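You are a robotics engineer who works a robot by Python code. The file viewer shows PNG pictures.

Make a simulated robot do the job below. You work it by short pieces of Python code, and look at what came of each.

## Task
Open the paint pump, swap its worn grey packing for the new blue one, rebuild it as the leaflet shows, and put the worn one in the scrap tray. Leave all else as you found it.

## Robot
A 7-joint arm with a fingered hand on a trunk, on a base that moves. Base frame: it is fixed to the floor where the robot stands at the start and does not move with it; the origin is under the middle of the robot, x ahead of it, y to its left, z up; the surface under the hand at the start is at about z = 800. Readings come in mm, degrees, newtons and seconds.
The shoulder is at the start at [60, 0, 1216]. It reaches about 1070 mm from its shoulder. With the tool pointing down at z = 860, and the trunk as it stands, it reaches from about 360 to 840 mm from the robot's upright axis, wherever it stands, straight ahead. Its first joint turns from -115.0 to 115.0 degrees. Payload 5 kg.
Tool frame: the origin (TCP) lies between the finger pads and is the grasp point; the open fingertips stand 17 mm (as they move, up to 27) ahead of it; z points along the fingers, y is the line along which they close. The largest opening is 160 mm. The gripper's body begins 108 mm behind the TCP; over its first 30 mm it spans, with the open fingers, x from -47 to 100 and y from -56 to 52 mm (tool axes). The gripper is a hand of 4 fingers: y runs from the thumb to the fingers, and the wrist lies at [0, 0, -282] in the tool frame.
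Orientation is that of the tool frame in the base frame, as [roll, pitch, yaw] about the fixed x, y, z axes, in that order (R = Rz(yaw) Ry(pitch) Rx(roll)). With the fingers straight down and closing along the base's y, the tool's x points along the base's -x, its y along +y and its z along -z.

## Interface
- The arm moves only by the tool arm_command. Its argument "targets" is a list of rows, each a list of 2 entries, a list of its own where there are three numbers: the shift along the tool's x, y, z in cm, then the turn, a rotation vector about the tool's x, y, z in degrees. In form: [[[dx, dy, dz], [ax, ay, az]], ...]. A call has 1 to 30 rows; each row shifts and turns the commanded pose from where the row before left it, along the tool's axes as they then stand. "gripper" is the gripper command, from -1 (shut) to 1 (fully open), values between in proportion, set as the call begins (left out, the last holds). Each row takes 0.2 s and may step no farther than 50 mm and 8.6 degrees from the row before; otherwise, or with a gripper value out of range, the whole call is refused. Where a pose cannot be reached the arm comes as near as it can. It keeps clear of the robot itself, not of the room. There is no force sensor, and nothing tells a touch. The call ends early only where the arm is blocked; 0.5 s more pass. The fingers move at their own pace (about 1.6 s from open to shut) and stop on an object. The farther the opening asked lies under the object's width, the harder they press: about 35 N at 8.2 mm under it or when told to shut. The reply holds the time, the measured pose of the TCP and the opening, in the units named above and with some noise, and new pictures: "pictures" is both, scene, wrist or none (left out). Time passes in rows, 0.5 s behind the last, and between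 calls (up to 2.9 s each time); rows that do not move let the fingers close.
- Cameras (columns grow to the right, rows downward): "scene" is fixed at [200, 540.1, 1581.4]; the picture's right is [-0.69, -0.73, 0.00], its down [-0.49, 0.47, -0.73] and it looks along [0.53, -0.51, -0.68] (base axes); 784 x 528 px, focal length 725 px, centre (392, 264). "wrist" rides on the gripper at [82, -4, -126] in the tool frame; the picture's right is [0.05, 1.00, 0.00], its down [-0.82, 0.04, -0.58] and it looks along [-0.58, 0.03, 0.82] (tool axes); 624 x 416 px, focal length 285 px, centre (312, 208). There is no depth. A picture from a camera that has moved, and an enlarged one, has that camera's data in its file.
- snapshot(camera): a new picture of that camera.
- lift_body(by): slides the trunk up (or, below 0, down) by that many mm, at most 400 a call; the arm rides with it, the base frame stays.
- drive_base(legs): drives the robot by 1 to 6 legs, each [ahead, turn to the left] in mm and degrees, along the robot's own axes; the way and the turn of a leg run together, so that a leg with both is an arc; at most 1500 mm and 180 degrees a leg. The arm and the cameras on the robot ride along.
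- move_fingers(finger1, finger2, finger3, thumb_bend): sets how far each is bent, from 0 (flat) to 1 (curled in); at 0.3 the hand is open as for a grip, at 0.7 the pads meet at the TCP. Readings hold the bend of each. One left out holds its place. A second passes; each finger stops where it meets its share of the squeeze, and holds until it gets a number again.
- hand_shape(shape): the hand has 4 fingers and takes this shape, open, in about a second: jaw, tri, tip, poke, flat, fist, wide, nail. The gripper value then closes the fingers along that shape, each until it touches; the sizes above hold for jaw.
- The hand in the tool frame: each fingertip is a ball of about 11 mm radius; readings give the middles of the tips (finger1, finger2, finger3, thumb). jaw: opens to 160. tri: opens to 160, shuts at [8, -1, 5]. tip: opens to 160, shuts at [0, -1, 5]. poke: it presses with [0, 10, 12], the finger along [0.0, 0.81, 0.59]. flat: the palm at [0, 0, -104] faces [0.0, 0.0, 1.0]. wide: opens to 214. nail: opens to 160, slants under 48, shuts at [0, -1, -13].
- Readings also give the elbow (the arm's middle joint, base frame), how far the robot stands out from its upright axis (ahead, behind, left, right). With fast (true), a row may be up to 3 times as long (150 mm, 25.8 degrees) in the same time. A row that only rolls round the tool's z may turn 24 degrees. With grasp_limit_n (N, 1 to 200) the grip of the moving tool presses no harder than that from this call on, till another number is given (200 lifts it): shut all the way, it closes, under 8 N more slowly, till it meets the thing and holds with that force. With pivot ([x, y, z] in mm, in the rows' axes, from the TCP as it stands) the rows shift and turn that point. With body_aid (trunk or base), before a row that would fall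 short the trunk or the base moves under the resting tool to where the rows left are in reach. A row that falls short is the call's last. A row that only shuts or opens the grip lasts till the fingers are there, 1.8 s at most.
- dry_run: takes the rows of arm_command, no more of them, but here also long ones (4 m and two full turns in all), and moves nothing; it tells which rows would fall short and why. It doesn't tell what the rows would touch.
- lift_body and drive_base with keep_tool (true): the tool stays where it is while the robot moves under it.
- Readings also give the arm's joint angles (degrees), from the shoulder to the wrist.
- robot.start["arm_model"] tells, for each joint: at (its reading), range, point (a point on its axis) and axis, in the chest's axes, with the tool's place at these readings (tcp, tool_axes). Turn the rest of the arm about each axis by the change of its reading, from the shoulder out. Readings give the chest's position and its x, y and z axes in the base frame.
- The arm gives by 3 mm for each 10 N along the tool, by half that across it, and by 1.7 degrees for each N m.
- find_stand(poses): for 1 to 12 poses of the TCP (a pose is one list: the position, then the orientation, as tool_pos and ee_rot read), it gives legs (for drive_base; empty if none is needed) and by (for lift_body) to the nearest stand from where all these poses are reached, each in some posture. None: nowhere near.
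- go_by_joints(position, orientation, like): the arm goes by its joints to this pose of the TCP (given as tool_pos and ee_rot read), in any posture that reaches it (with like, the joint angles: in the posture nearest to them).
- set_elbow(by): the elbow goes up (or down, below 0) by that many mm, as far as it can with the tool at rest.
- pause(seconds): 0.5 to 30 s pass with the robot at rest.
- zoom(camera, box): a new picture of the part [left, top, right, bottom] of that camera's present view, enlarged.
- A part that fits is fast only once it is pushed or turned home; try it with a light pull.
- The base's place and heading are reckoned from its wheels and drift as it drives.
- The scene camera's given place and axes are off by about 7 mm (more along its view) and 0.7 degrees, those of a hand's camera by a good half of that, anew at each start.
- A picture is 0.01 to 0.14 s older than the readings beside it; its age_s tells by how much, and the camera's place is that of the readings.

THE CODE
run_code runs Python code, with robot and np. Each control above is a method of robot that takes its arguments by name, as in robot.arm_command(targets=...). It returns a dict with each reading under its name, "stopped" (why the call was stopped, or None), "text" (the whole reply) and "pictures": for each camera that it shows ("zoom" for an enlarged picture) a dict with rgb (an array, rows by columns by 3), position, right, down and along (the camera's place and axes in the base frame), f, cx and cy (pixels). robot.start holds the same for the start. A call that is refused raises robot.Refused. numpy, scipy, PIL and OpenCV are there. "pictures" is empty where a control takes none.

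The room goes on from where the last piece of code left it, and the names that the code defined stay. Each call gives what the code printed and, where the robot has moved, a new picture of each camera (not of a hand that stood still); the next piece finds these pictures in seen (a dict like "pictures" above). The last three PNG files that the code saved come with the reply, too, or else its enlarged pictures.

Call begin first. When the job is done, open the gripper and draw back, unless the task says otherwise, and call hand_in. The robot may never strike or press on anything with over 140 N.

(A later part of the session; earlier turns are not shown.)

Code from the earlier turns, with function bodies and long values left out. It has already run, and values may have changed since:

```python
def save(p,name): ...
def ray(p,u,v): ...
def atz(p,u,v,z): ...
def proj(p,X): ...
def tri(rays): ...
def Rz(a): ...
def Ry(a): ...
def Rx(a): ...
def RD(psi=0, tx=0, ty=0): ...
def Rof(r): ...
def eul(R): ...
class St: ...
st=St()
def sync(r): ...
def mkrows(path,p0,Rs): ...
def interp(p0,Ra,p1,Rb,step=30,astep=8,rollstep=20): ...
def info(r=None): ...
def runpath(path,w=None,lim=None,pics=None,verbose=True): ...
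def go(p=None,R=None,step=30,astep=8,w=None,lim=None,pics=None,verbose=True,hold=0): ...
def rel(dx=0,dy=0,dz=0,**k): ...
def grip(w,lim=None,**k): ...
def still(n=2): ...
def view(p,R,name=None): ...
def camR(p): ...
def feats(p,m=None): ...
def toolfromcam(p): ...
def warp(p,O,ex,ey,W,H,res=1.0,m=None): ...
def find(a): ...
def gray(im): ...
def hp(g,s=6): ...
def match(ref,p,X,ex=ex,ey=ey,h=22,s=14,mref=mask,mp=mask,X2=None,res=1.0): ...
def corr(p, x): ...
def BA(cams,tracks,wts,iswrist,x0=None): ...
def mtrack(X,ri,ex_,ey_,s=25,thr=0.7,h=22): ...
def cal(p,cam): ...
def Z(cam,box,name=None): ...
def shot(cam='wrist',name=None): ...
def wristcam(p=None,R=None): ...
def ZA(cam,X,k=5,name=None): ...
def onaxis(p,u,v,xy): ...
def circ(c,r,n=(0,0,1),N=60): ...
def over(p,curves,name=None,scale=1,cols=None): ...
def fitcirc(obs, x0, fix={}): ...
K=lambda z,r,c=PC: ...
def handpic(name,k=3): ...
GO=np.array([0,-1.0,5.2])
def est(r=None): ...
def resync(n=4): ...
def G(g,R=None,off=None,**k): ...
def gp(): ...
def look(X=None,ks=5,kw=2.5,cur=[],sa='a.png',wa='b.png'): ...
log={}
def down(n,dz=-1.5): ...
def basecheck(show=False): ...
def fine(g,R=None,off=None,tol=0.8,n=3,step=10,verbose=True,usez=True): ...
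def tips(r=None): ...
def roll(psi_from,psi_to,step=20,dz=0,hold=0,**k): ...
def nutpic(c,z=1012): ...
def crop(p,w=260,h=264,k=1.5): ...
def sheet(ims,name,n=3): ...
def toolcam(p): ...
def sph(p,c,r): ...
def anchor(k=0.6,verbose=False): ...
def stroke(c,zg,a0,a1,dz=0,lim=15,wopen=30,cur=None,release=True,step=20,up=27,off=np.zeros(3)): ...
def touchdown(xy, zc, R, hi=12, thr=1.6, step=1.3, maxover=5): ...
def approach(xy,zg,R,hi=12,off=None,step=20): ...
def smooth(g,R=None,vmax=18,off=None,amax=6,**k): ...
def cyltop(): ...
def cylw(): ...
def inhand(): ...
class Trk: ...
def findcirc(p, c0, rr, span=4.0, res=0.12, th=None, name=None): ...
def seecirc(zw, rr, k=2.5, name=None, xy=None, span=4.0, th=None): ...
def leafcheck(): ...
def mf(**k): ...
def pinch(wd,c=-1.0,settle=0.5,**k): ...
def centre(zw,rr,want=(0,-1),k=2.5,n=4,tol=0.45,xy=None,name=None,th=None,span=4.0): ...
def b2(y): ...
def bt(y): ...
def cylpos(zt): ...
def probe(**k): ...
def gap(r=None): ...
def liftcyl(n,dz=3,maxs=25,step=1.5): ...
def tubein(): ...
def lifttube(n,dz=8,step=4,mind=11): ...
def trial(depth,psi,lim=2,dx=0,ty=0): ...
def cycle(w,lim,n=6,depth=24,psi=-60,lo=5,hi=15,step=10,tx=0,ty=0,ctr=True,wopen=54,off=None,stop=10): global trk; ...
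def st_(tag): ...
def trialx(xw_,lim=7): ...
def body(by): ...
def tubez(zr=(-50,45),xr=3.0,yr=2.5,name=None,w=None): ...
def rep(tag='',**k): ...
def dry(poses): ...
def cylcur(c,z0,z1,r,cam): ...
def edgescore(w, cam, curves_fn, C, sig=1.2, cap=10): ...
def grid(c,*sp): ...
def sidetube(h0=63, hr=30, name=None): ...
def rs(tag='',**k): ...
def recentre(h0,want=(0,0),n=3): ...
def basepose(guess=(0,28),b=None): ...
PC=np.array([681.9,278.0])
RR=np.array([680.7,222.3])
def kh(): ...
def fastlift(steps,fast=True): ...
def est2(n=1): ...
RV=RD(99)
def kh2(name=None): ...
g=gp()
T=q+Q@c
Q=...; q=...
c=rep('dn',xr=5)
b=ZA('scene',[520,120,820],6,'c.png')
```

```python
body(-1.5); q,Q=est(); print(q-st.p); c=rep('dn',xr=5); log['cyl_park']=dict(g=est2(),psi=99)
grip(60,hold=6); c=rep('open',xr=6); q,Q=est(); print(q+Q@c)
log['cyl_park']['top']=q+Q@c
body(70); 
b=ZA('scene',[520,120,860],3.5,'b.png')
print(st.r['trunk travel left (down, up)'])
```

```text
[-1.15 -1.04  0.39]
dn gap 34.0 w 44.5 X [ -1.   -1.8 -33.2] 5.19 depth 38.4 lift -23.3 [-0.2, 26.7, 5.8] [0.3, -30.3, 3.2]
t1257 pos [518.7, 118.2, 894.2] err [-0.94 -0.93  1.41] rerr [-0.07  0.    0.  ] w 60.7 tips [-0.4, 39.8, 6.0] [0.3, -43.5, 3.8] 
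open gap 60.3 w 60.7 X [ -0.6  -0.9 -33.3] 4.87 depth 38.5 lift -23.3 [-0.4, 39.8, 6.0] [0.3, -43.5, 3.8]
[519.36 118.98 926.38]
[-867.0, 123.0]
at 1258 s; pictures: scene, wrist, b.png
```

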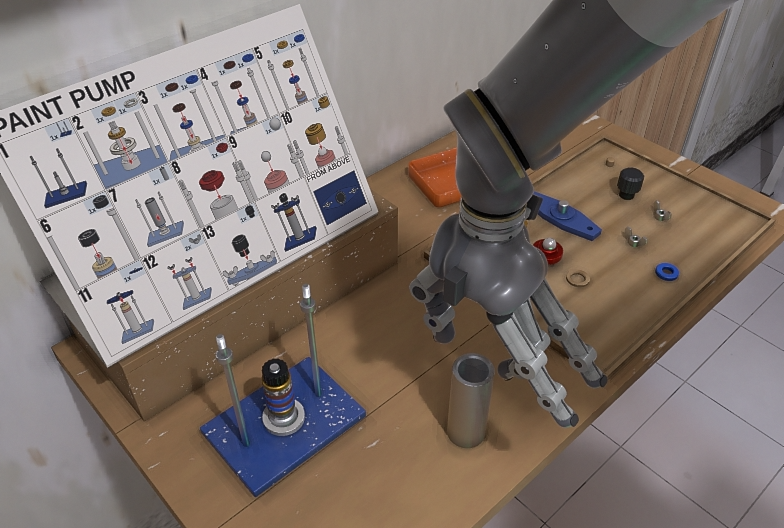

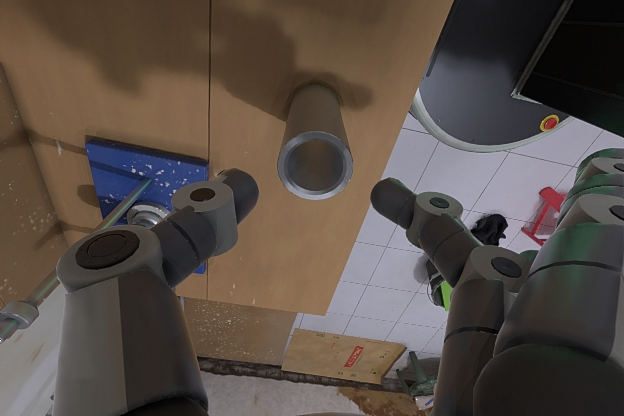

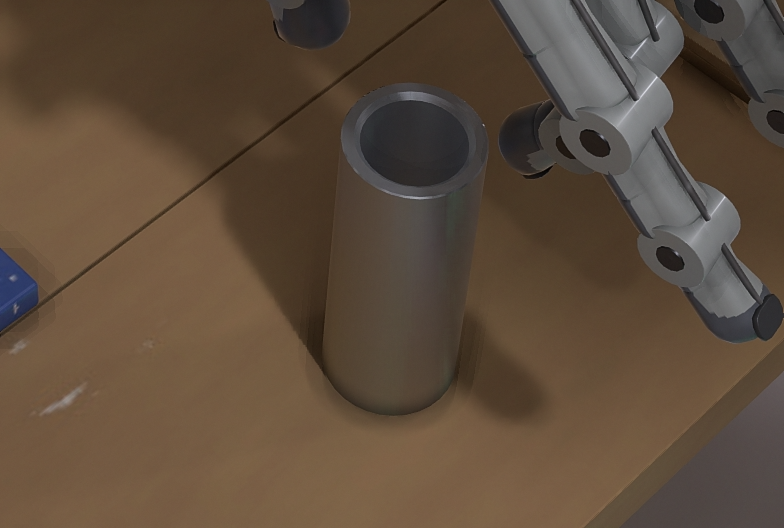

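```python
anchor(0.7); rel(dz=1095-gp()[2],step=30,verbose=False)
G([600,180,1095],RD(99),verbose=False)
roll(-261,-90,step=24); anchor(0.7,True)
st.r=robot.hand_shape(shape='jaw'); grip(50,lim=25,hold=4,verbose=False)
RS=RD(-90,0,86)
G([RR[0],RR[1]+18,1095],RS,hold=1); anchor(0.7,True); G([RR[0],RR[1]+18,1095],RS,hold=1,verbose=False)
print(st.r['joint angles'],st.r['elbow'],st.r['trunk travel left (down, up)'])
body(-140); a=shot('wrist','a.png')
```

```text
t1263 pos [600.1, 179.1, 1100.6] err [ 1.09 -0.74  0.4 ] rerr [ 0.  -0.1  0.5] w 60.8 tips [-0.2, 40.8, 6.9] [0.3, -43.5, 3.8] 
anchor [ 0.59 -0.75  0.06] [-0.03 -0.16  0.47]
t1270 pos [681.9, 234.8, 1098.5] err [ 0.2  -0.31  3.14] rerr [ 0.   -0.2  -0.39] w 50.4 tips [0.4, 34.6, 5.4] [-0.2, -37.9, 3.7] 
anchor [-0.43 -0.75  2.34] [ 0.06 -0.19 -0.41]
[27.1, 67.7, 34.7, 82.6, 34.9, 81.6, -70.5] [399.8, -150.6, 1373.5] [-867.0, 123.0]
at 1273 s; pictures: scene, wrist, a.png
```

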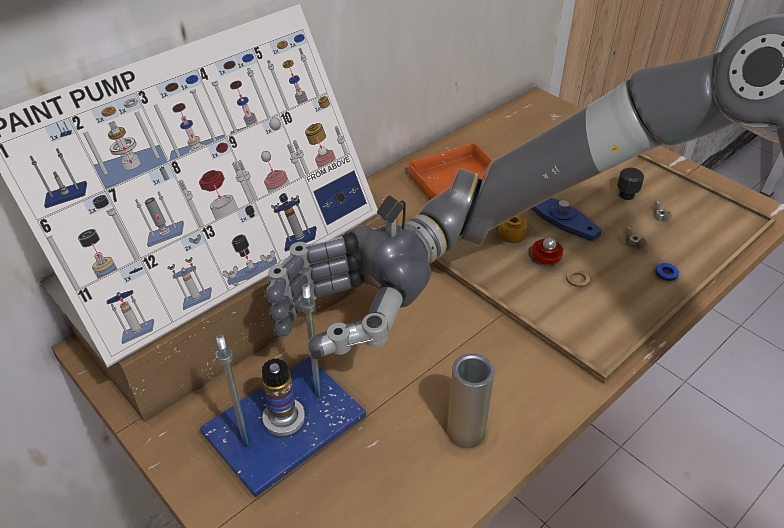

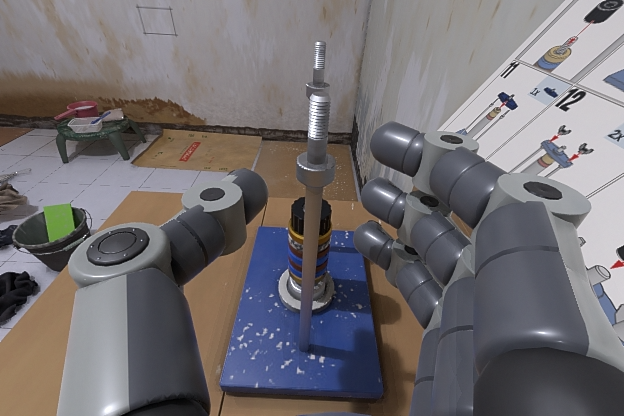

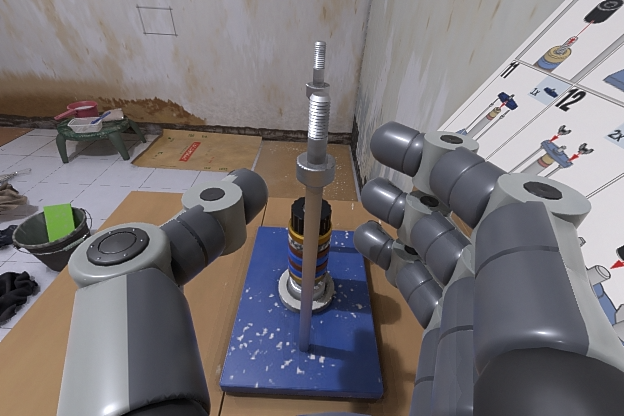

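```python
body(-85); info()
log['stack_w']=ZA('wrist',[*PC,885],2.5,'a.png')
grip(0,lim=20,hold=6); print(st.r['fingertips'])
for i in range(3):
    rel(dx=0.5,dy=-8,step=4,hold=1)
f,th=basepose(guess=(0,14))
```

```text
t1274 pos [682.8, 234.8, 870.6] err [ 1.1  -0.31  0.24] rerr [ 0.   -0.19 -0.39] w 50.4 tips [0.4, 34.6, 5.4] [-0.2, -37.9, 3.7] 
t1278 pos [681.0, 236.5, 871.1] err [-0.7   1.39  0.74] rerr [ 0.11 -0.28 -0.49] w 0.1 tips [-0.8, 9.6, 6.6] [-0.2, -7.0, 2.6] 
[[30.3, -0.2, 1.8], [-0.8, 9.6, 6.6], [-30.6, 2.0, 3.5], [-0.2, -7.0, 2.6]]
t1279 pos [680.6, 233.2, 870.0] err [-1.6   6.09 -0.36] rerr [ 0.21 -0.27  0.11] w 0.1 tips [-0.8, 9.6, 6.6] [-0.2, -7.0, 2.6] 
t1280 pos [681.8, 227.4, 870.8] err [-0.9   8.29  0.44] rerr [ 0.11 -0.2   0.11] w 0.1 tips [0.1, 7.9, 7.3] [-0.2, -7.0, 2.6] 
t1281 pos [682.9, 221.6, 870.1] err [-0.3  10.49 -0.26] rerr [ 0.   -0.02  0.3 ] w 0.1 tips [0.1, 7.9, 7.3] [-0.2, -7.0, 2.6] 
5 [[1.4, 15.6], [1.7, 15.6], [1.7, 15.5], [1.4, 15.6], [1.6, 15.6]]
turn -0.14 PC [682.93 266.61] RL [681.86 320.82] RR [683.79 210.91]
at 1281 s; pictures: scene, wrist, a.png
```

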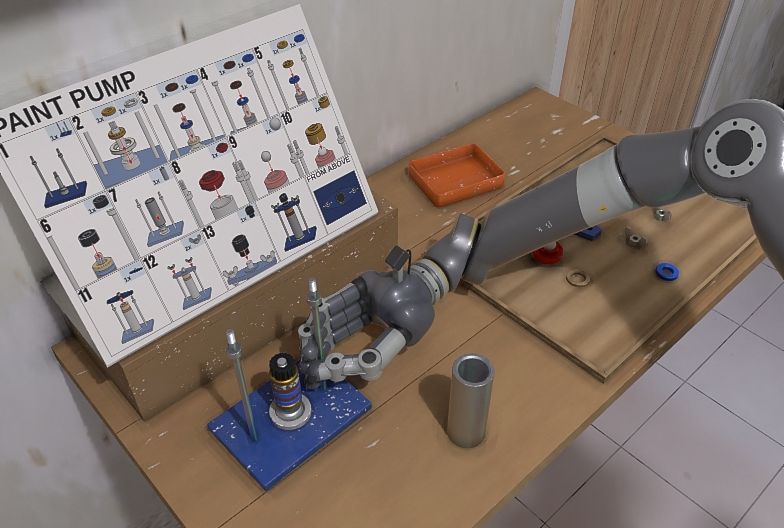

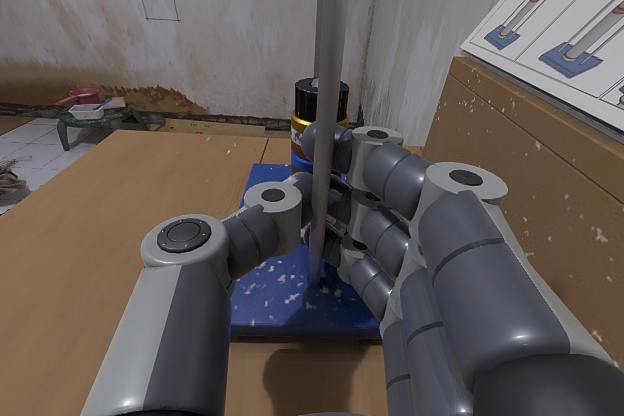

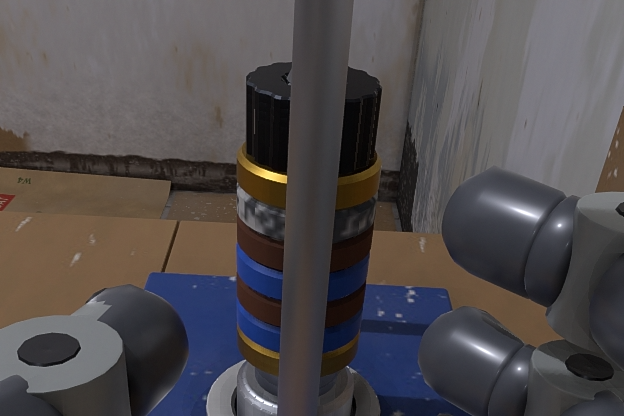

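```python
rel(dx=-1.0,dy=-8,step=4,hold=1); rel(dx=-0.5,dy=-7,step=4,hold=1)
rel(dy=10,step=5,hold=1)
grip(50,hold=3)
f,th=basepose(guess=(0,0))
body(220)
b=Z('scene',[210,345,390,490]); f,th=basepose(guess=(0,0),b=b)
```

```text
t1282 pos [681.8, 213.1, 871.1] err [-0.4   9.99  0.74] rerr [ 0.3  -0.04  0.3 ] w 0.1 tips [0.1, 7.9, 7.3] [-0.2, -6.7, 3.0] 
t1283 pos [680.7, 204.9, 870.9] err [-1.    8.79  0.54] rerr [ 0.2  -0.05  0.3 ] w 0.1 tips [0.1, 7.9, 7.3] [-0.2, -6.7, 3.0] 
t1284 pos [681.6, 209.2, 870.2] err [-0.1   3.09 -0.16] rerr [ 0.2  -0.09 -0.2 ] w 0.1 tips [-0.3, 8.8, 7.2] [-0.2, -6.7, 3.0] 
t1286 pos [683.2, 205.0, 870.4] err [ 1.5  -1.11  0.04] rerr [ 0.    0.06 -0.2 ] w 48.9 tips [0.8, 35.3, 6.5] [0.0, -36.7, 3.4] 
5 [[1.2, -0.1], [1.1, -0.1], [1.1, 0.0], [1.2, -0.1], [1.2, -0.1]]
turn 0.05 PC [682.57 251.07] RL [681.33 305.27] RR [683.62 195.37]
5 [[1.2, -0.1], [1.1, -0.1], [1.1, 0.0], [1.2, -0.1], [1.1, -0.1]]
turn 0.05 PC [682.56 251.07] RL [681.31 305.27] RR [683.6  195.37]
at 1289 s; pictures: scene, wrist, 2072_zoom.png, 2074_zoom.png
```

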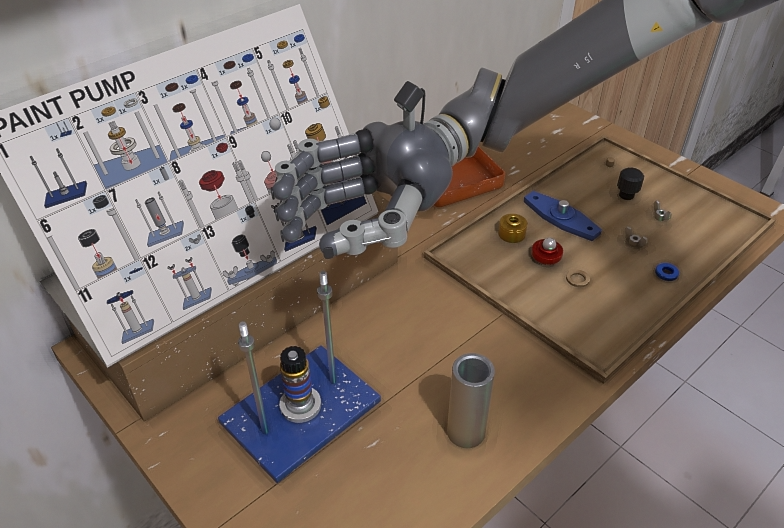

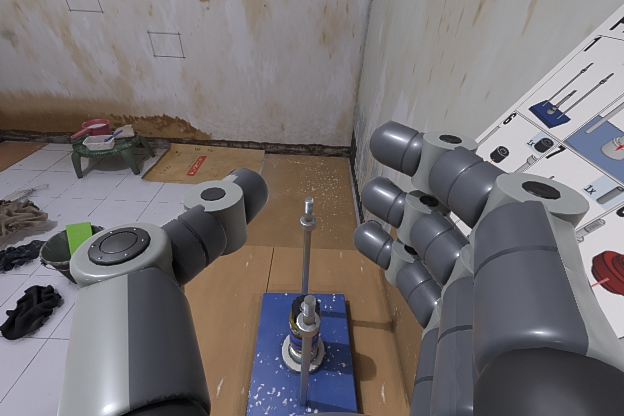

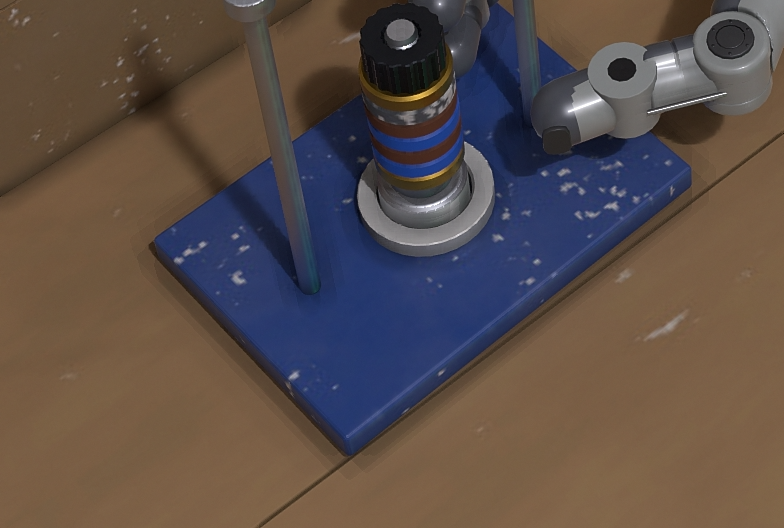

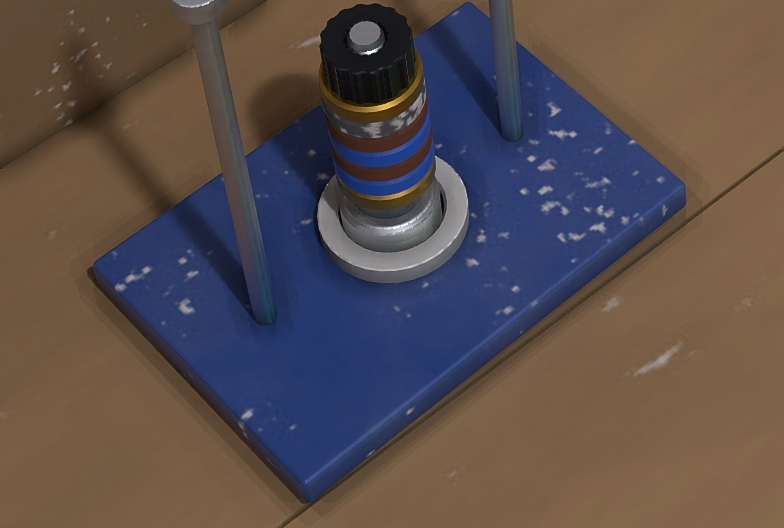

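```python
PC=np.array([682.6,251.1]); RL=np.array([681.3,305.3]); RR=np.array([683.6,195.4])
PS=PC+[0,-1]
b=Z('scene',[236,338,366,426]); log['stack0']=b
# silhouettes give the lateral place; front edges give heights
def frontz(p,c,r,u,v):
    # height on the cylinder of radius r hit by pixel (u,v)
    d=ray(p,u,v); d=d[1] if isinstance(d,tuple) else d; o=p['position']; a=d[:2]@d[:2]; bb=2*d[:2]@(o[:2]-c); cc=(o[:2]-c)@(o[:2]-c)-r*r
    t=(-bb-np.sqrt(bb*bb-4*a*cc))/(2*a); return (o+t*d)[2]
over(b,[circ([*PS,z],r) for z,r in ((926,5),(922,15),(904,16.5),(898,16.5),(890,16.5),(854,16.5),(824,27))],'a.png',1.6)
lf=Z('scene',[0,30,390,370],'b.png')
```

```text
at 1289 s; pictures: a.png, b.png
```

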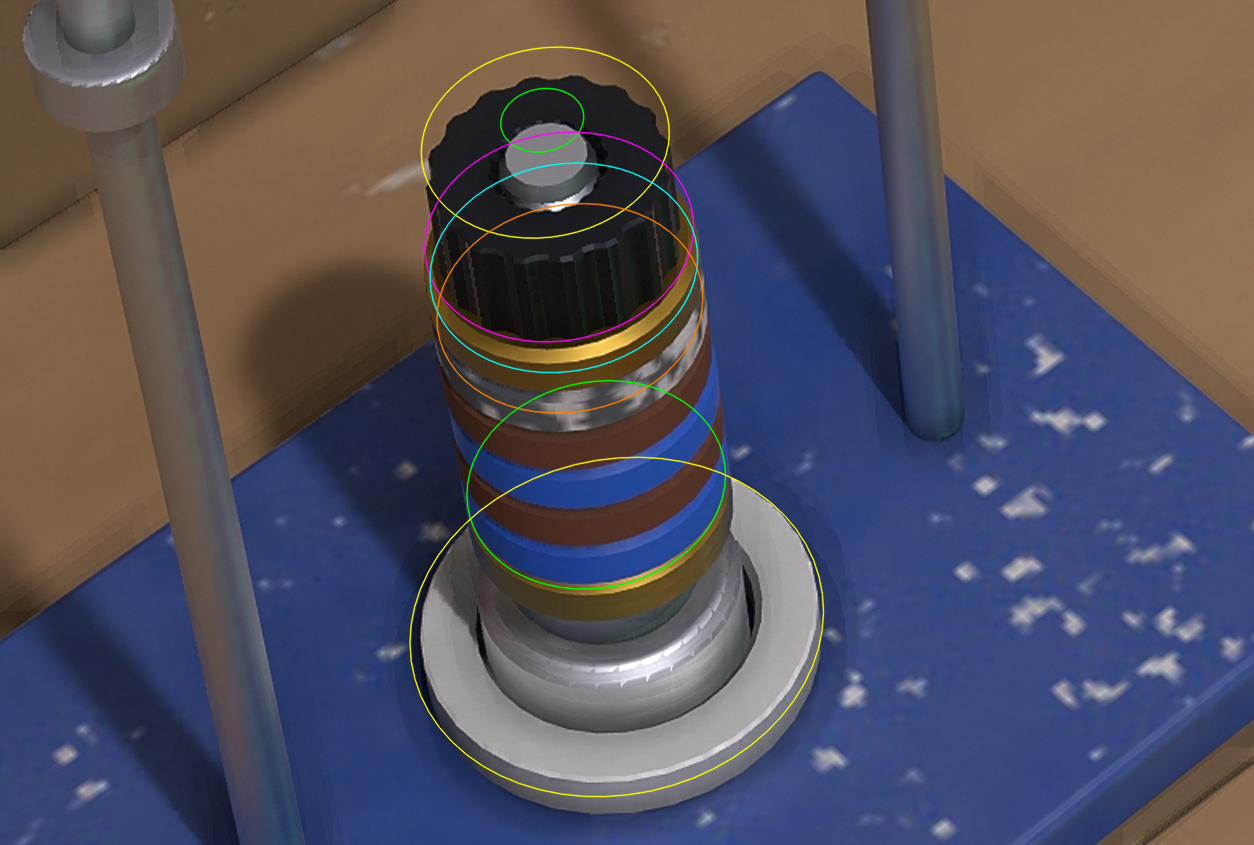

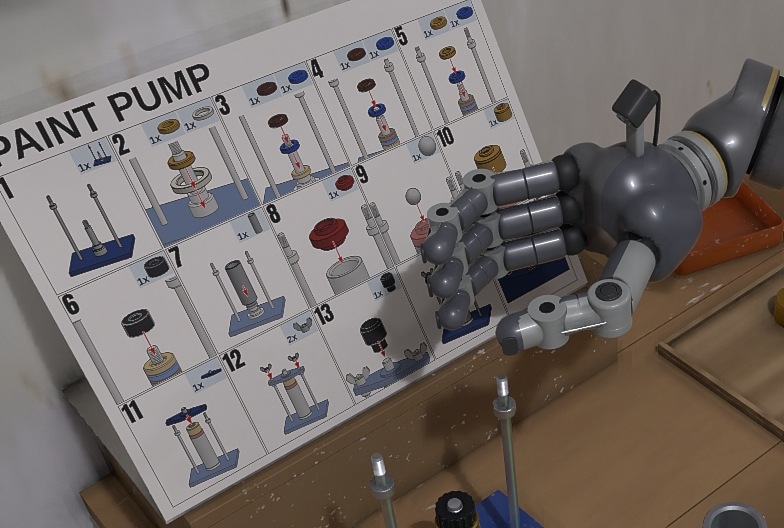

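```python
anchor(0.7); G([660,230,1095],RS,verbose=False)
G([660,230,1095],RD(-90),verbose=False)
st.r=robot.hand_shape(shape='tip'); grip(44,lim=12,hold=3,verbose=False)
print(st.r['trunk travel left (down, up)'])
l1=Z('scene',[100,50,230,140]); l2=Z('scene',[200,25,330,115]); l3=Z('scene',[60,200,190,290]); l4=Z('scene',[640,252,700,292])
sheet([l1['rgb'][:520,:750],l2['rgb'][:520,:750],l3['rgb'][:520,:750],l4['rgb'][:520,:750]],'b.png',n=2)
roll(-90,-269,step=24); anchor(0.7,True)
G([*PC,1030],RD(91),hold=1,verbose=False); anchor(0.7,True)
G([*PC,940],RD(104),step=20,hold=1); anchor(0.6,True)
print(st.r['joint angles'],st.r["joints allow a turn about the tool's z of"])
w=ZA('wrist',[*PC,915],4,'a.png')
```

```text
[-862.0, 128.0]
t1300 pos [662.6, 229.4, 1100.5] err [ 1.6 -0.6  0.3] rerr [ 0.2 -0.1 -0.6] w 44.9 tips [0.0, 31.7, 5.6] [-0.9, -33.9, 4.1] 
anchor [ 0.57 -0.13 -0.04] [ 0.21 -0.11 -0.51]
anchor [-1.44 -1.76  0.71] [ 0.06  0.06 -0.1 ]
t1303 pos [683.4, 252.2, 946.9] err [1.77 1.34 1.7 ] rerr [ 0.02  0.32 -0.1 ] w 44.9 tips [0.0, 31.7, 5.6] [-0.9, -33.9, 4.1] 
anchor [1.9  1.49 1.39] [ 0.06  0.24 -0.08]
[-43.2, 61.6, -37.3, 72.7, 20.1, 68.8, 147.5] [60.0, -360.0]
at 1303 s; pictures: scene, wrist, b.png, a.png
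```

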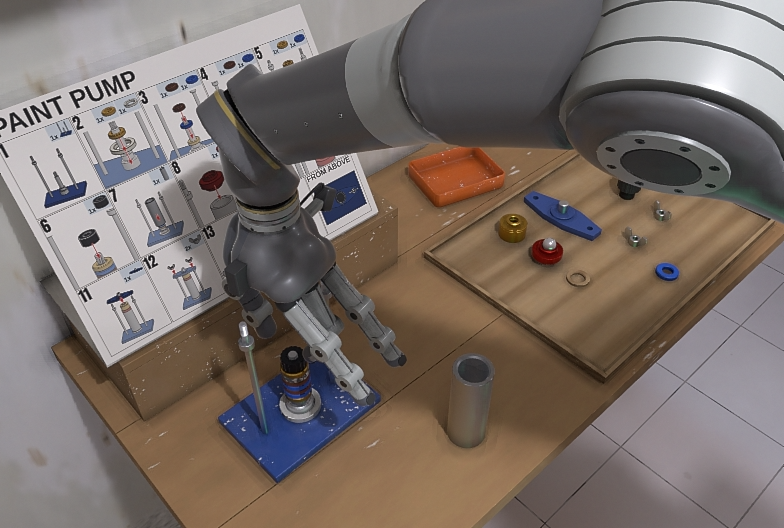

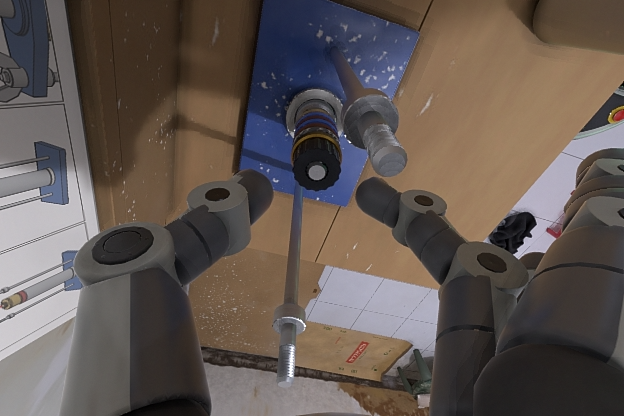

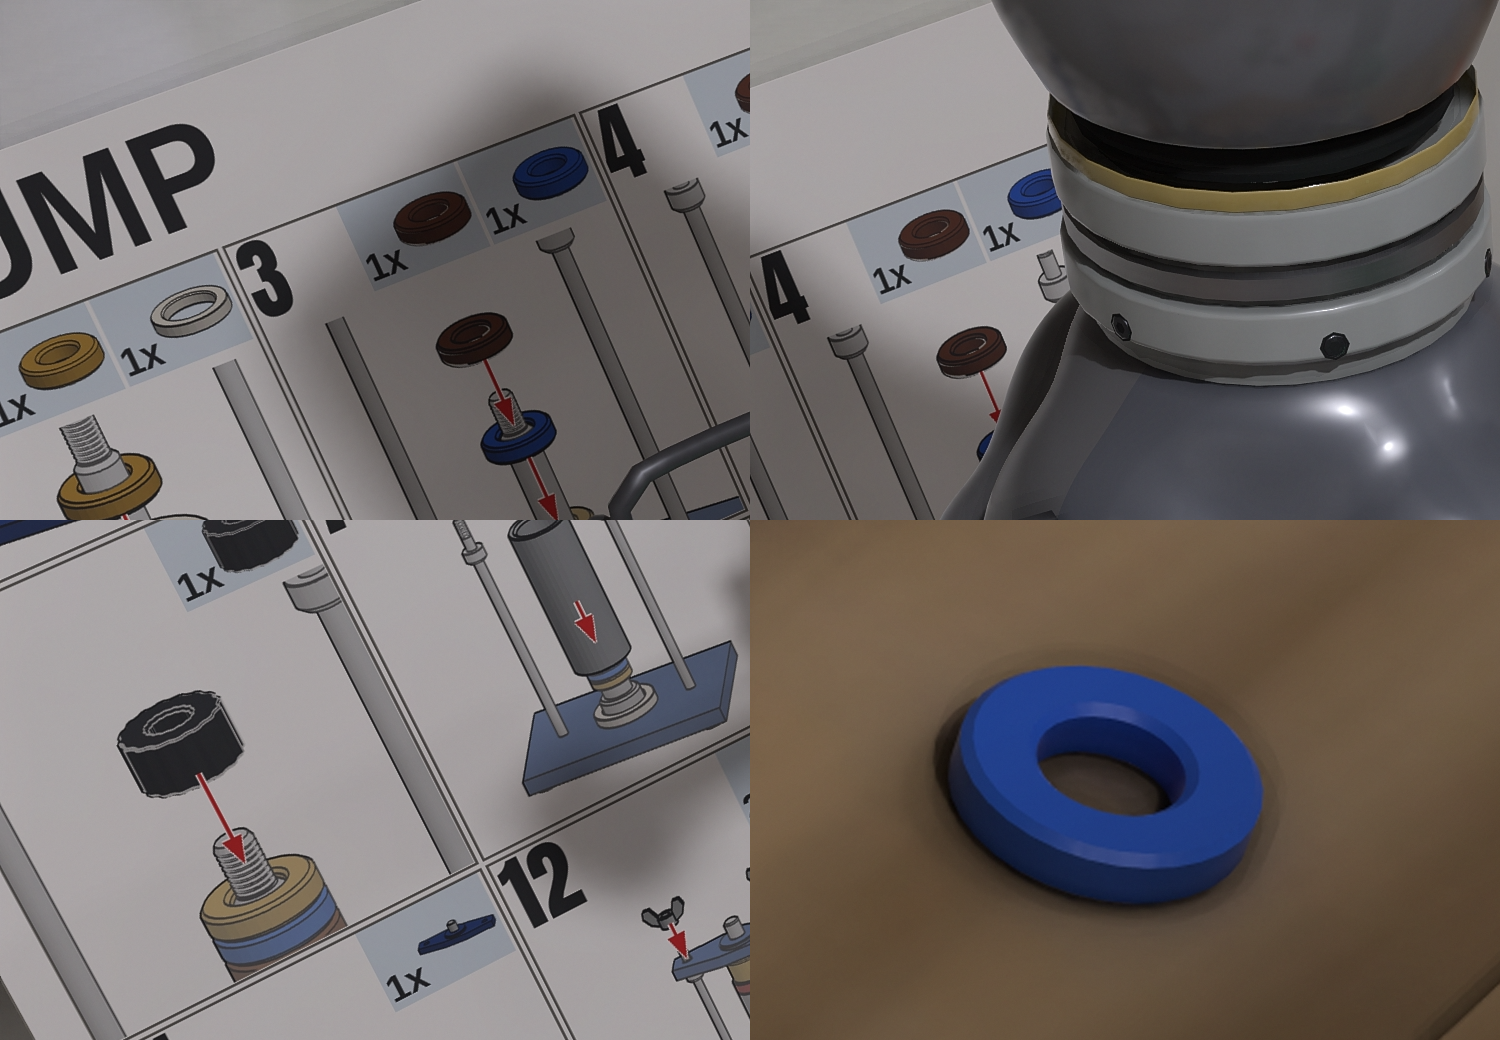

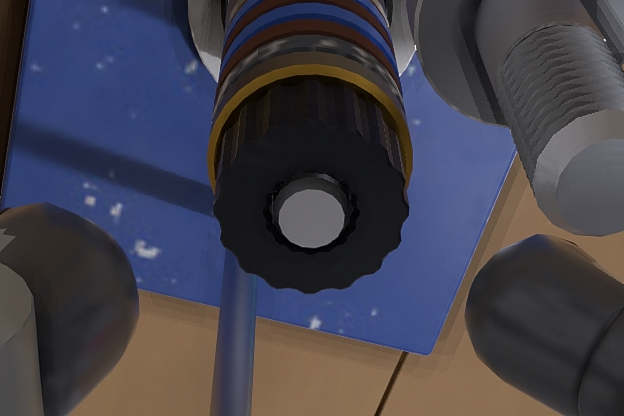

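```python
ZROD=919.6
def rodc(name=None):
    c,pk,q,Q=seecirc(ZROD,(4.6,5.2),5,name=name); return c,pk,q+Q@c
print(rodc('a.png'))
def rollg(a0,a1,step=18,dz=0,hold=0,pre=0,**k):
    # turn about the vertical through the pinch centre
    g=gp(); n=int(np.ceil(abs(a1-a0)/step)); D=st.R@RD(a0).T
    path=[(st.p.copy(),st.R.copy())]*pre
    for i in range(1,n+1):
        R=Rz(((a1-a0)*i/n))@st.R; path.append((g+[0,0,dz*i/n]-R@GO,R))
    path+=[path[-1]]*hold
    return runpath(path,**k)
G([*PC,930],RD(104),hold=1,verbose=False); anchor(0.5)
c=centre(ZROD,(4.6,5.2),k=5,tol=0.6)
cur=104
for a in (118,64,118,64,104):
    rollg(cur,a,verbose=False); cur=a; print(a,rodc(),st.r['joint angles'],st.r['ee_rot'])
```

```text
(array([ 1.12,  0.34, 26.99]), [(4.84, 3.46)], array([683.36, 251.21, 919.6 ]))
centre [ 0.59 -0.64 15.95] [(4.84, 3.46)]
118 (array([ 0.98, -1.38, 15.61]), [(4.84, 3.46)], array([682.96, 252.29, 919.6 ])) [-41.6, 61.1, -33.6, 73.7, 18.4, 65.3, 135.5] [-180.0, 0.2, -61.8]
64 (array([ 0.44, -2.76, 15.32]), [(4.96, 3.28)], array([684.02, 250.91, 919.6 ])) [-53.8, 73.3, -60.6, 73.5, 40.7, 81.0, 172.9] [179.9, -0.2, -116.2]
118 (array([-0.07, -2.48, 15.38]), [(4.84, 3.46)], array([683.44, 252.15, 919.6 ])) [-49.1, 66.9, -48.6, 73.7, 31.2, 72.7, 125.6] [179.9, -0.2, -61.5]
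64 (array([-0.3 , -3.06, 13.83]), [(4.96, 3.3)], array([683.28, 249.67, 919.6 ])) [-54.3, 74.0, -61.8, 73.7, 41.6, 81.9, 172.1] [179.8, -0.2, -116.3]
104 (array([-0.18, -2.98, 14.09]), [(4.84, 3.46)], array([683.96, 251.49, 919.6 ])) [-51.4, 69.5, -54.0, 73.9, 35.6, 76.0, 136.2] [179.9, -0.2, -75.5]
at 1308 s; pictures: scene, wrist, a.png
```

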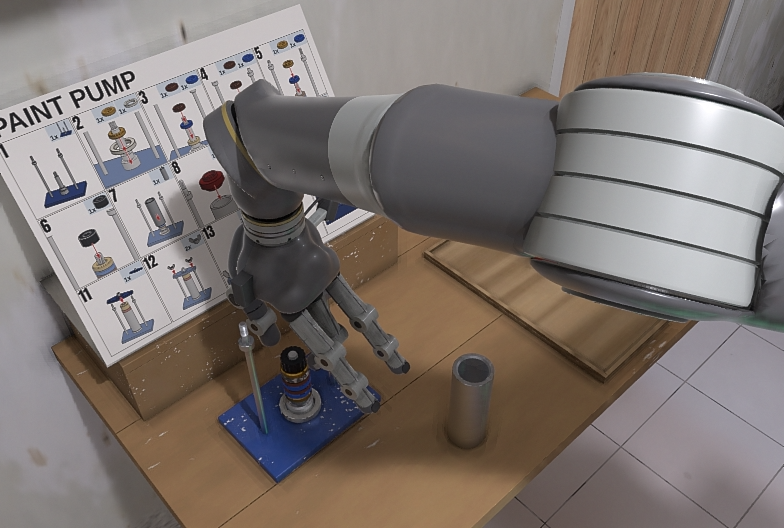

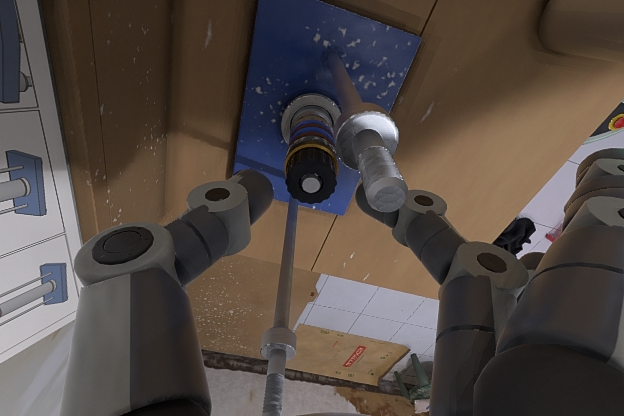

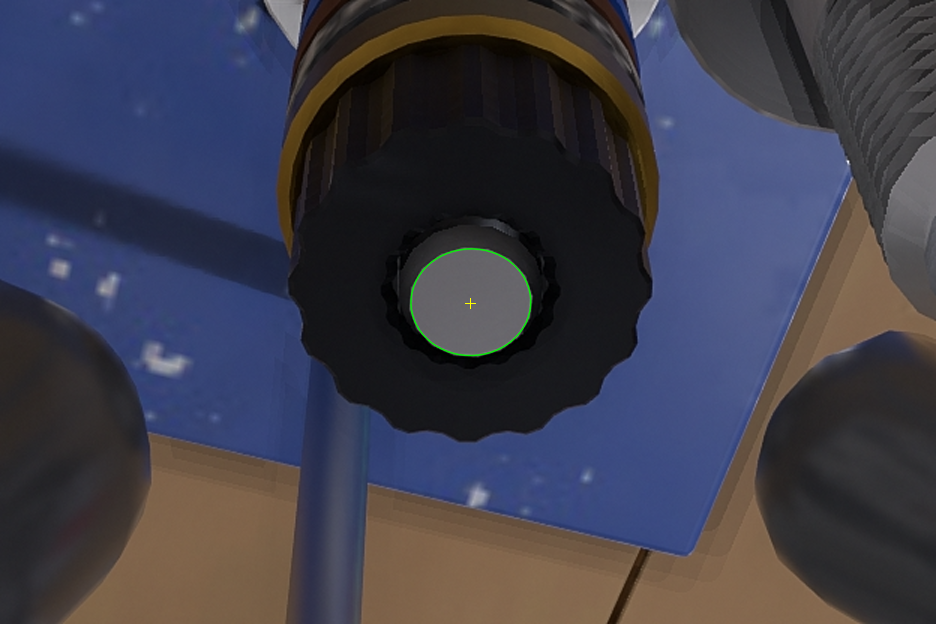

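```python
grip(42,verbose=False)
c=centre(ZROD,(4.6,5.2),k=5,tol=0.6)
body(-(est2()[2]-911.5)); anchor(0.5,True)
rollg(104,66,verbose=False); cur=66
c=centre(ZROD,(4.6,5.2),k=5,tol=0.6,name='a.png'); print(est2())
SB=[276,340,316,372]
def nutS(): return Z('scene',[270,338,322,373])
s0=nutS()
grip(0,lim=30,hold=3); w0=ZA('wrist',gp(),4)
rollg(66,117,step=10); cur=117; w1=ZA('wrist',gp(),4); print(gap())
grip(42,hold=1); s1=nutS()
sheet([w0['rgb'],w1['rgb'],s0['rgb'][:416,:624],s1['rgb'][:416,:624]],'b.png',n=2); basecheck()
```

```text
centre [-0.21 -2.99 13.96] [(4.84, 3.46)]
centre [-0.52 -1.89 13.85] [(4.84, 3.46)]
centre [ 0.96 -1.12 14.65] [(4.84, 3.46)]
centre [ 0.39 -0.43 13.79] [(4.84, 3.46)]
anchor [-2.13 -0.13 -1.56] [-0.25 -0.02  0.14]
centre [ 0.21 -1.7  -1.54] [(4.96, 3.21)]
centre [ 0.43 -0.36 -2.88] [(4.96, 3.15)]
centre [-0.08 -1.94 -1.41] [(4.96, 3.17)]
centre [-0.94  0.38 -1.62] [(4.96, 3.18)]
[684.39 250.4  912.79]
t1316 pos [684.1, 251.4, 918.7] err [ 0.1  -0.29  0.79] rerr [ 0.19 -0.19  0.01] w 18.1 tips [-0.2, 20.3, 6.0] [0.6, -19.6, 3.5] 
t1318 pos [687.6, 242.1, 918.2] err [ 3.58 -8.73  0.29] rerr [-0.45 -0.33  0.02] w 10.6 tips [-0.3, 3.3, 1.1] [-0.5, -10.4, -0.6] 
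-9.3
t1319 pos [682.9, 250.7, 917.1] err [-1.12 -0.13 -0.81] rerr [ 0.04 -0.2   0.21] w 42.7 tips [0.4, 32.6, 5.5] [-0.3, -33.4, 4.4] 
base shift [[0.39, 7.99], [-3.83, 8.02], [-3.84, 10.4]]
at 1319 s; pictures: scene, wrist, a.png, b.png
```

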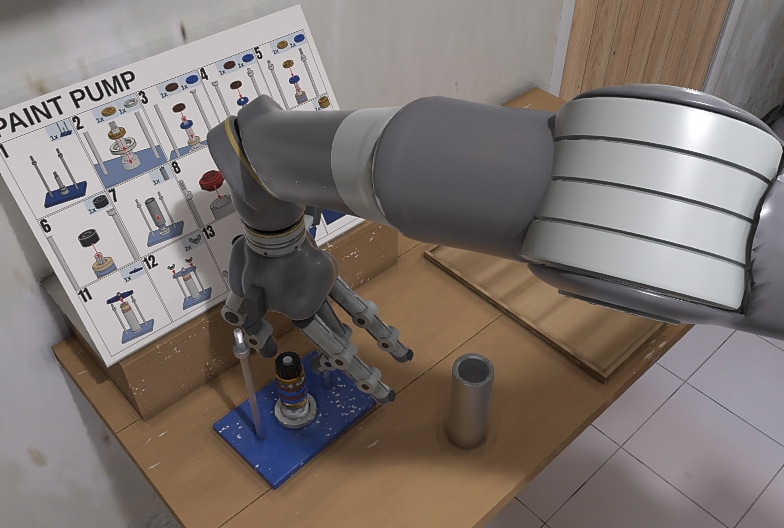

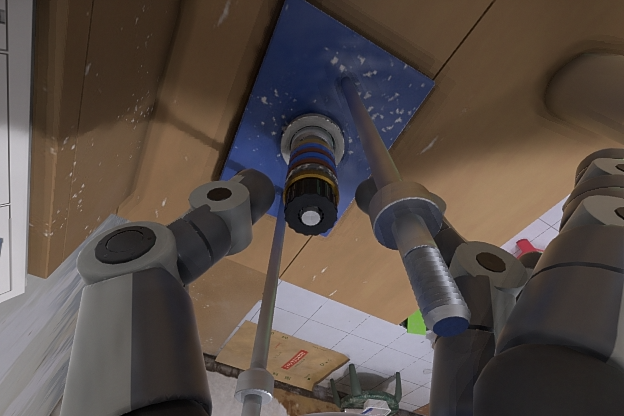

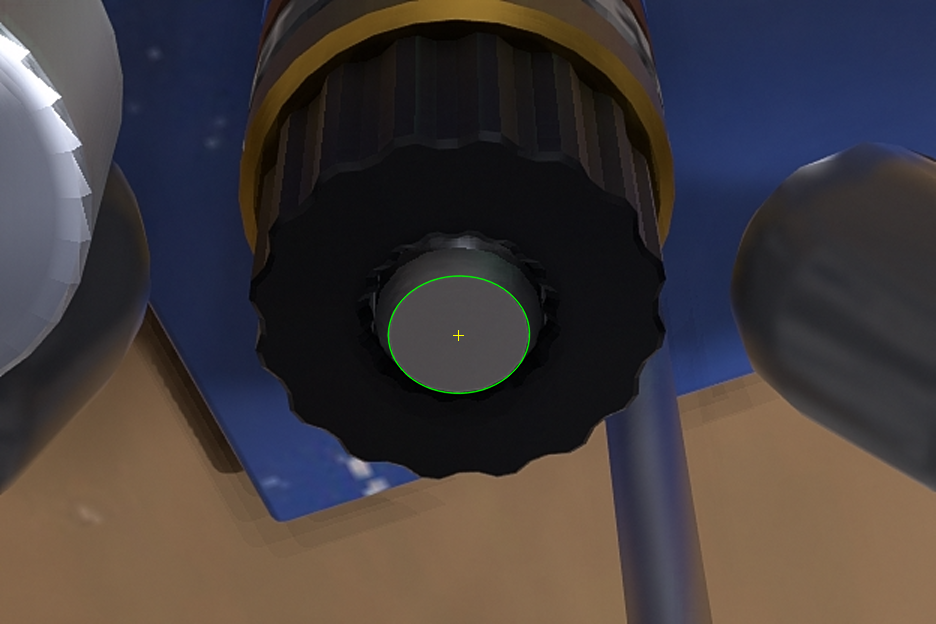

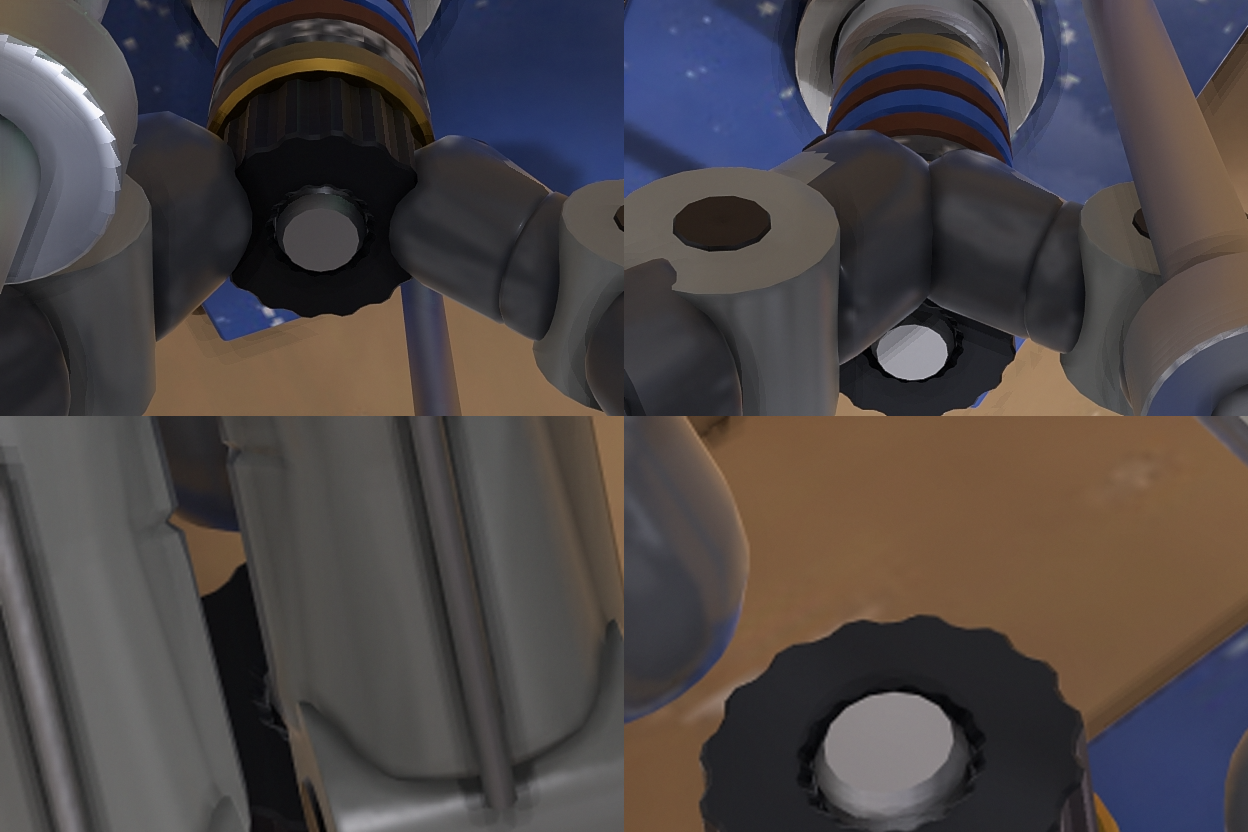

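```python
body(40); rollg(117,104,verbose=False); cur=104
f,th=basepose(guess=(-2,9)); PC=f([681.4,251.1]); RL=f([680.2,305.3]); RR=f([682.4,195.4])
def topview(p,c,z,R=18,res=0.08):
    n=int(2*R/res); im,mk=warp(p,np.array([c[0]-R,c[1]-R,z]),np.array([1.,0,0]),np.array([0,1.,0]),n,n,res); return im
def flutes(p,c,z,th=None):
    # centre and phase of the nut's outline at height z
    cc,pk=findcirc(p,[*c,ZROD],(4.6,5.2)); im=topview(p,cc,z); return cc,im
b1=ZA('scene',[*PC,905],6)
c0,i0=flutes(log['stack0'],[682.6,250.1],917); c1,i1=flutes(b1,PC+[0,-1],917); print(c0,c1)
g=lambda a:np.clip(a.astype(float)*2.5,0,255).astype(np.uint8)
sheet([g(i0),g(i1)],'a.png',n=2); save(b1,'b.png')
```

```text
5 [[0.4, 8.0], [-3.8, 7.9], [-3.8, 10.4], [-0.0, 8.2], [-2.1, 8.2]]
turn 1.92 PC [679.95 260.38] RL [676.93 314.51] RR [682.81 204.75]
[682.62 250.24 919.6 ] [680.09 259.52 919.6 ]
at 1321 s; pictures: scene, wrist, a.png, b.png
```

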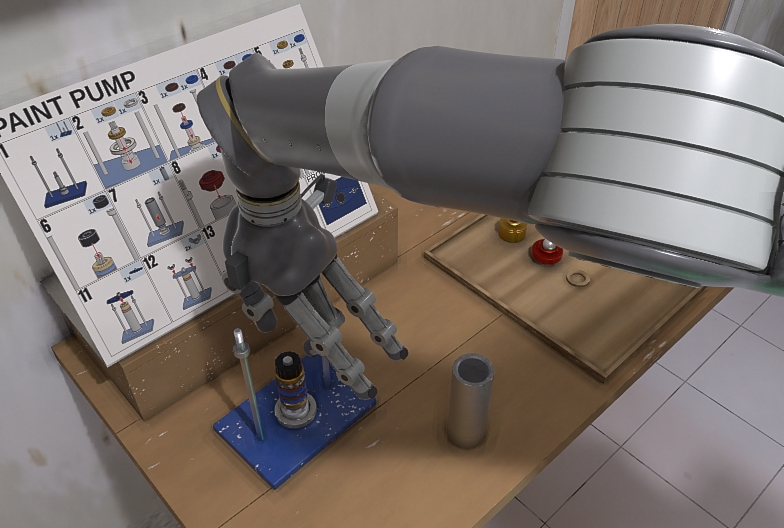

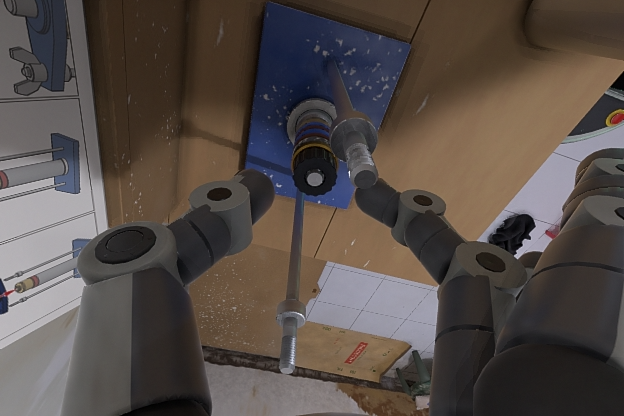

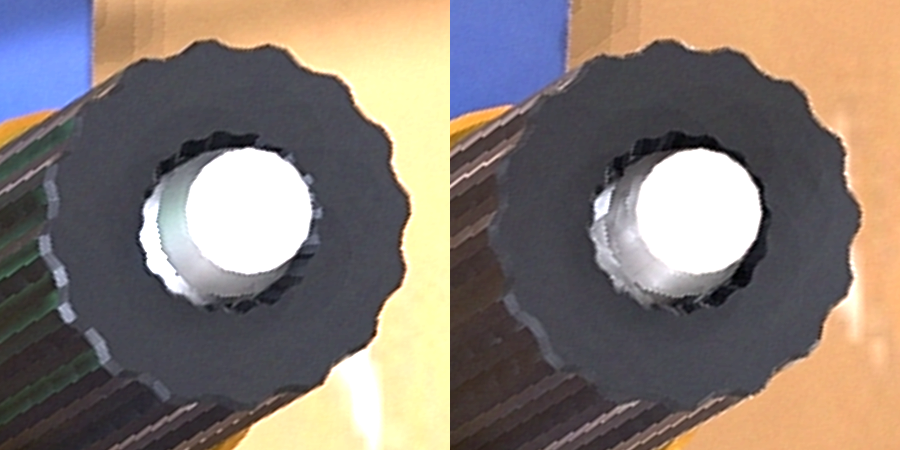

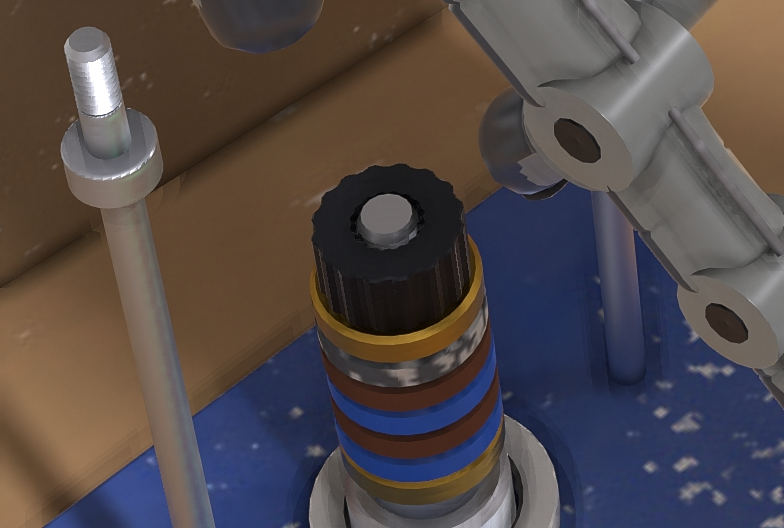

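```python
def nutgauge(zt0=917,zr=2.5,name=None):
    q,Q=est(); w=ZA('wrist',[*PC,ZROD],4); wt=toolcam(w)
    c,pk=findcirc(wt,Q.T@(np.array([*PC,ZROD])-q),(4.6,5.2),span=5)
    th=np.radians(np.arange(65,296,1.5))   # far side and flanks, tool frame
    def fn(C):
        r=14.65+C[:,4:5]+0.33*np.cos(18*(th[None]-np.radians(C[:,1:2])))
        return [np.stack([c[0]+C[:,2:3]+r*np.cos(th),c[1]+C[:,3:4]+r*np.sin(th),c[2]+C[:,0:1]+0*r],-1)]
    C=grid([ZROD-zt0,10,0,0,0],(zr,0.2),(10,1),(0,1),(0.4,0.2),(0.3,0.15)); s=edgescore(w,wt,fn,C,cap=25); b=C[s.argmax()]
    C=grid(b,(0.3,0.05),(1,0.25),(0,1),(0.2,0.05),(0.15,0.05)); s=edgescore(w,wt,fn,C,cap=25); b=C[s.argmax()]
    if name: over(wt,[fn(b[None])[0][0],circ(c,4.85)],name,1.5)
    v=Q@np.array([np.cos(np.radians(b[1])),np.sin(np.radians(b[1])),0]); ph=np.degrees(np.arctan2(v[1],v[0]))%20
    return dict(c=c.round(2),top=round(ZROD-b[0],2),ph=round(ph,1),dy=round(b[3],2),dr=round(b[4],2),s=round(float(s.max()),2))
anchor(0.7,True)
G([PC[0]+1.3,PC[1],935],RD(104),hold=1,verbose=False); c=centre(ZROD,(4.6,5.2),k=5,tol=0.7,n=3)
print(nutgauge(name='a.png'))
body(-(est2()[2]-911.5)); anchor(0.5,True)
rollg(104,70,verbose=False); cur=70
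c=centre(ZROD,(4.6,5.2),k=5,tol=0.8,n=3); print(nutgauge(name='b.png'), est2())
try:
    print(robot.dry_run(targets=[[[0,0,0],[0,0,-50]]],fast=True)['text'])
except Exception as e: print(e)
```

```text
anchor [-1.05 -0.13 -0.21] [ 0.01 -0.27  0.28]
centre [-0.63 -2.02 20.01] [(4.84, 3.46)]
centre [-0.33 -0.39 19.76] [(4.96, 3.46)]
{'c': array([-0.37, -0.37, 19.76]), 'top': np.float64(917.35), 'ph': np.float64(19.1), 'dy': np.float64(-0.0), 'dr': np.float64(-0.15), 's': 3.04}
anchor [-0.6  -0.2  -0.29] [-0.11 -0.19  0.15]
centre [ 0.18 -0.86 -3.08] [(4.96, 3.22)]
{'c': array([ 0.2 , -0.9 , -3.08]), 'top': np.float64(915.95), 'ph': np.float64(4.3), 'dy': np.float64(0.15), 'dr': np.float64(0.45), 's': 2.88} [680.43 260.95 911.32]
every row is in reach
fingertips at the last pose, as now bent (base frame): [[588.0, 173.0, 932.0], [653.0, 245.0, 911.0], [558.0, 225.0, 932.0], [710.0, 278.0, 913.0]]
at 1324 s; pictures: scene, wrist, a.png, b.png
```

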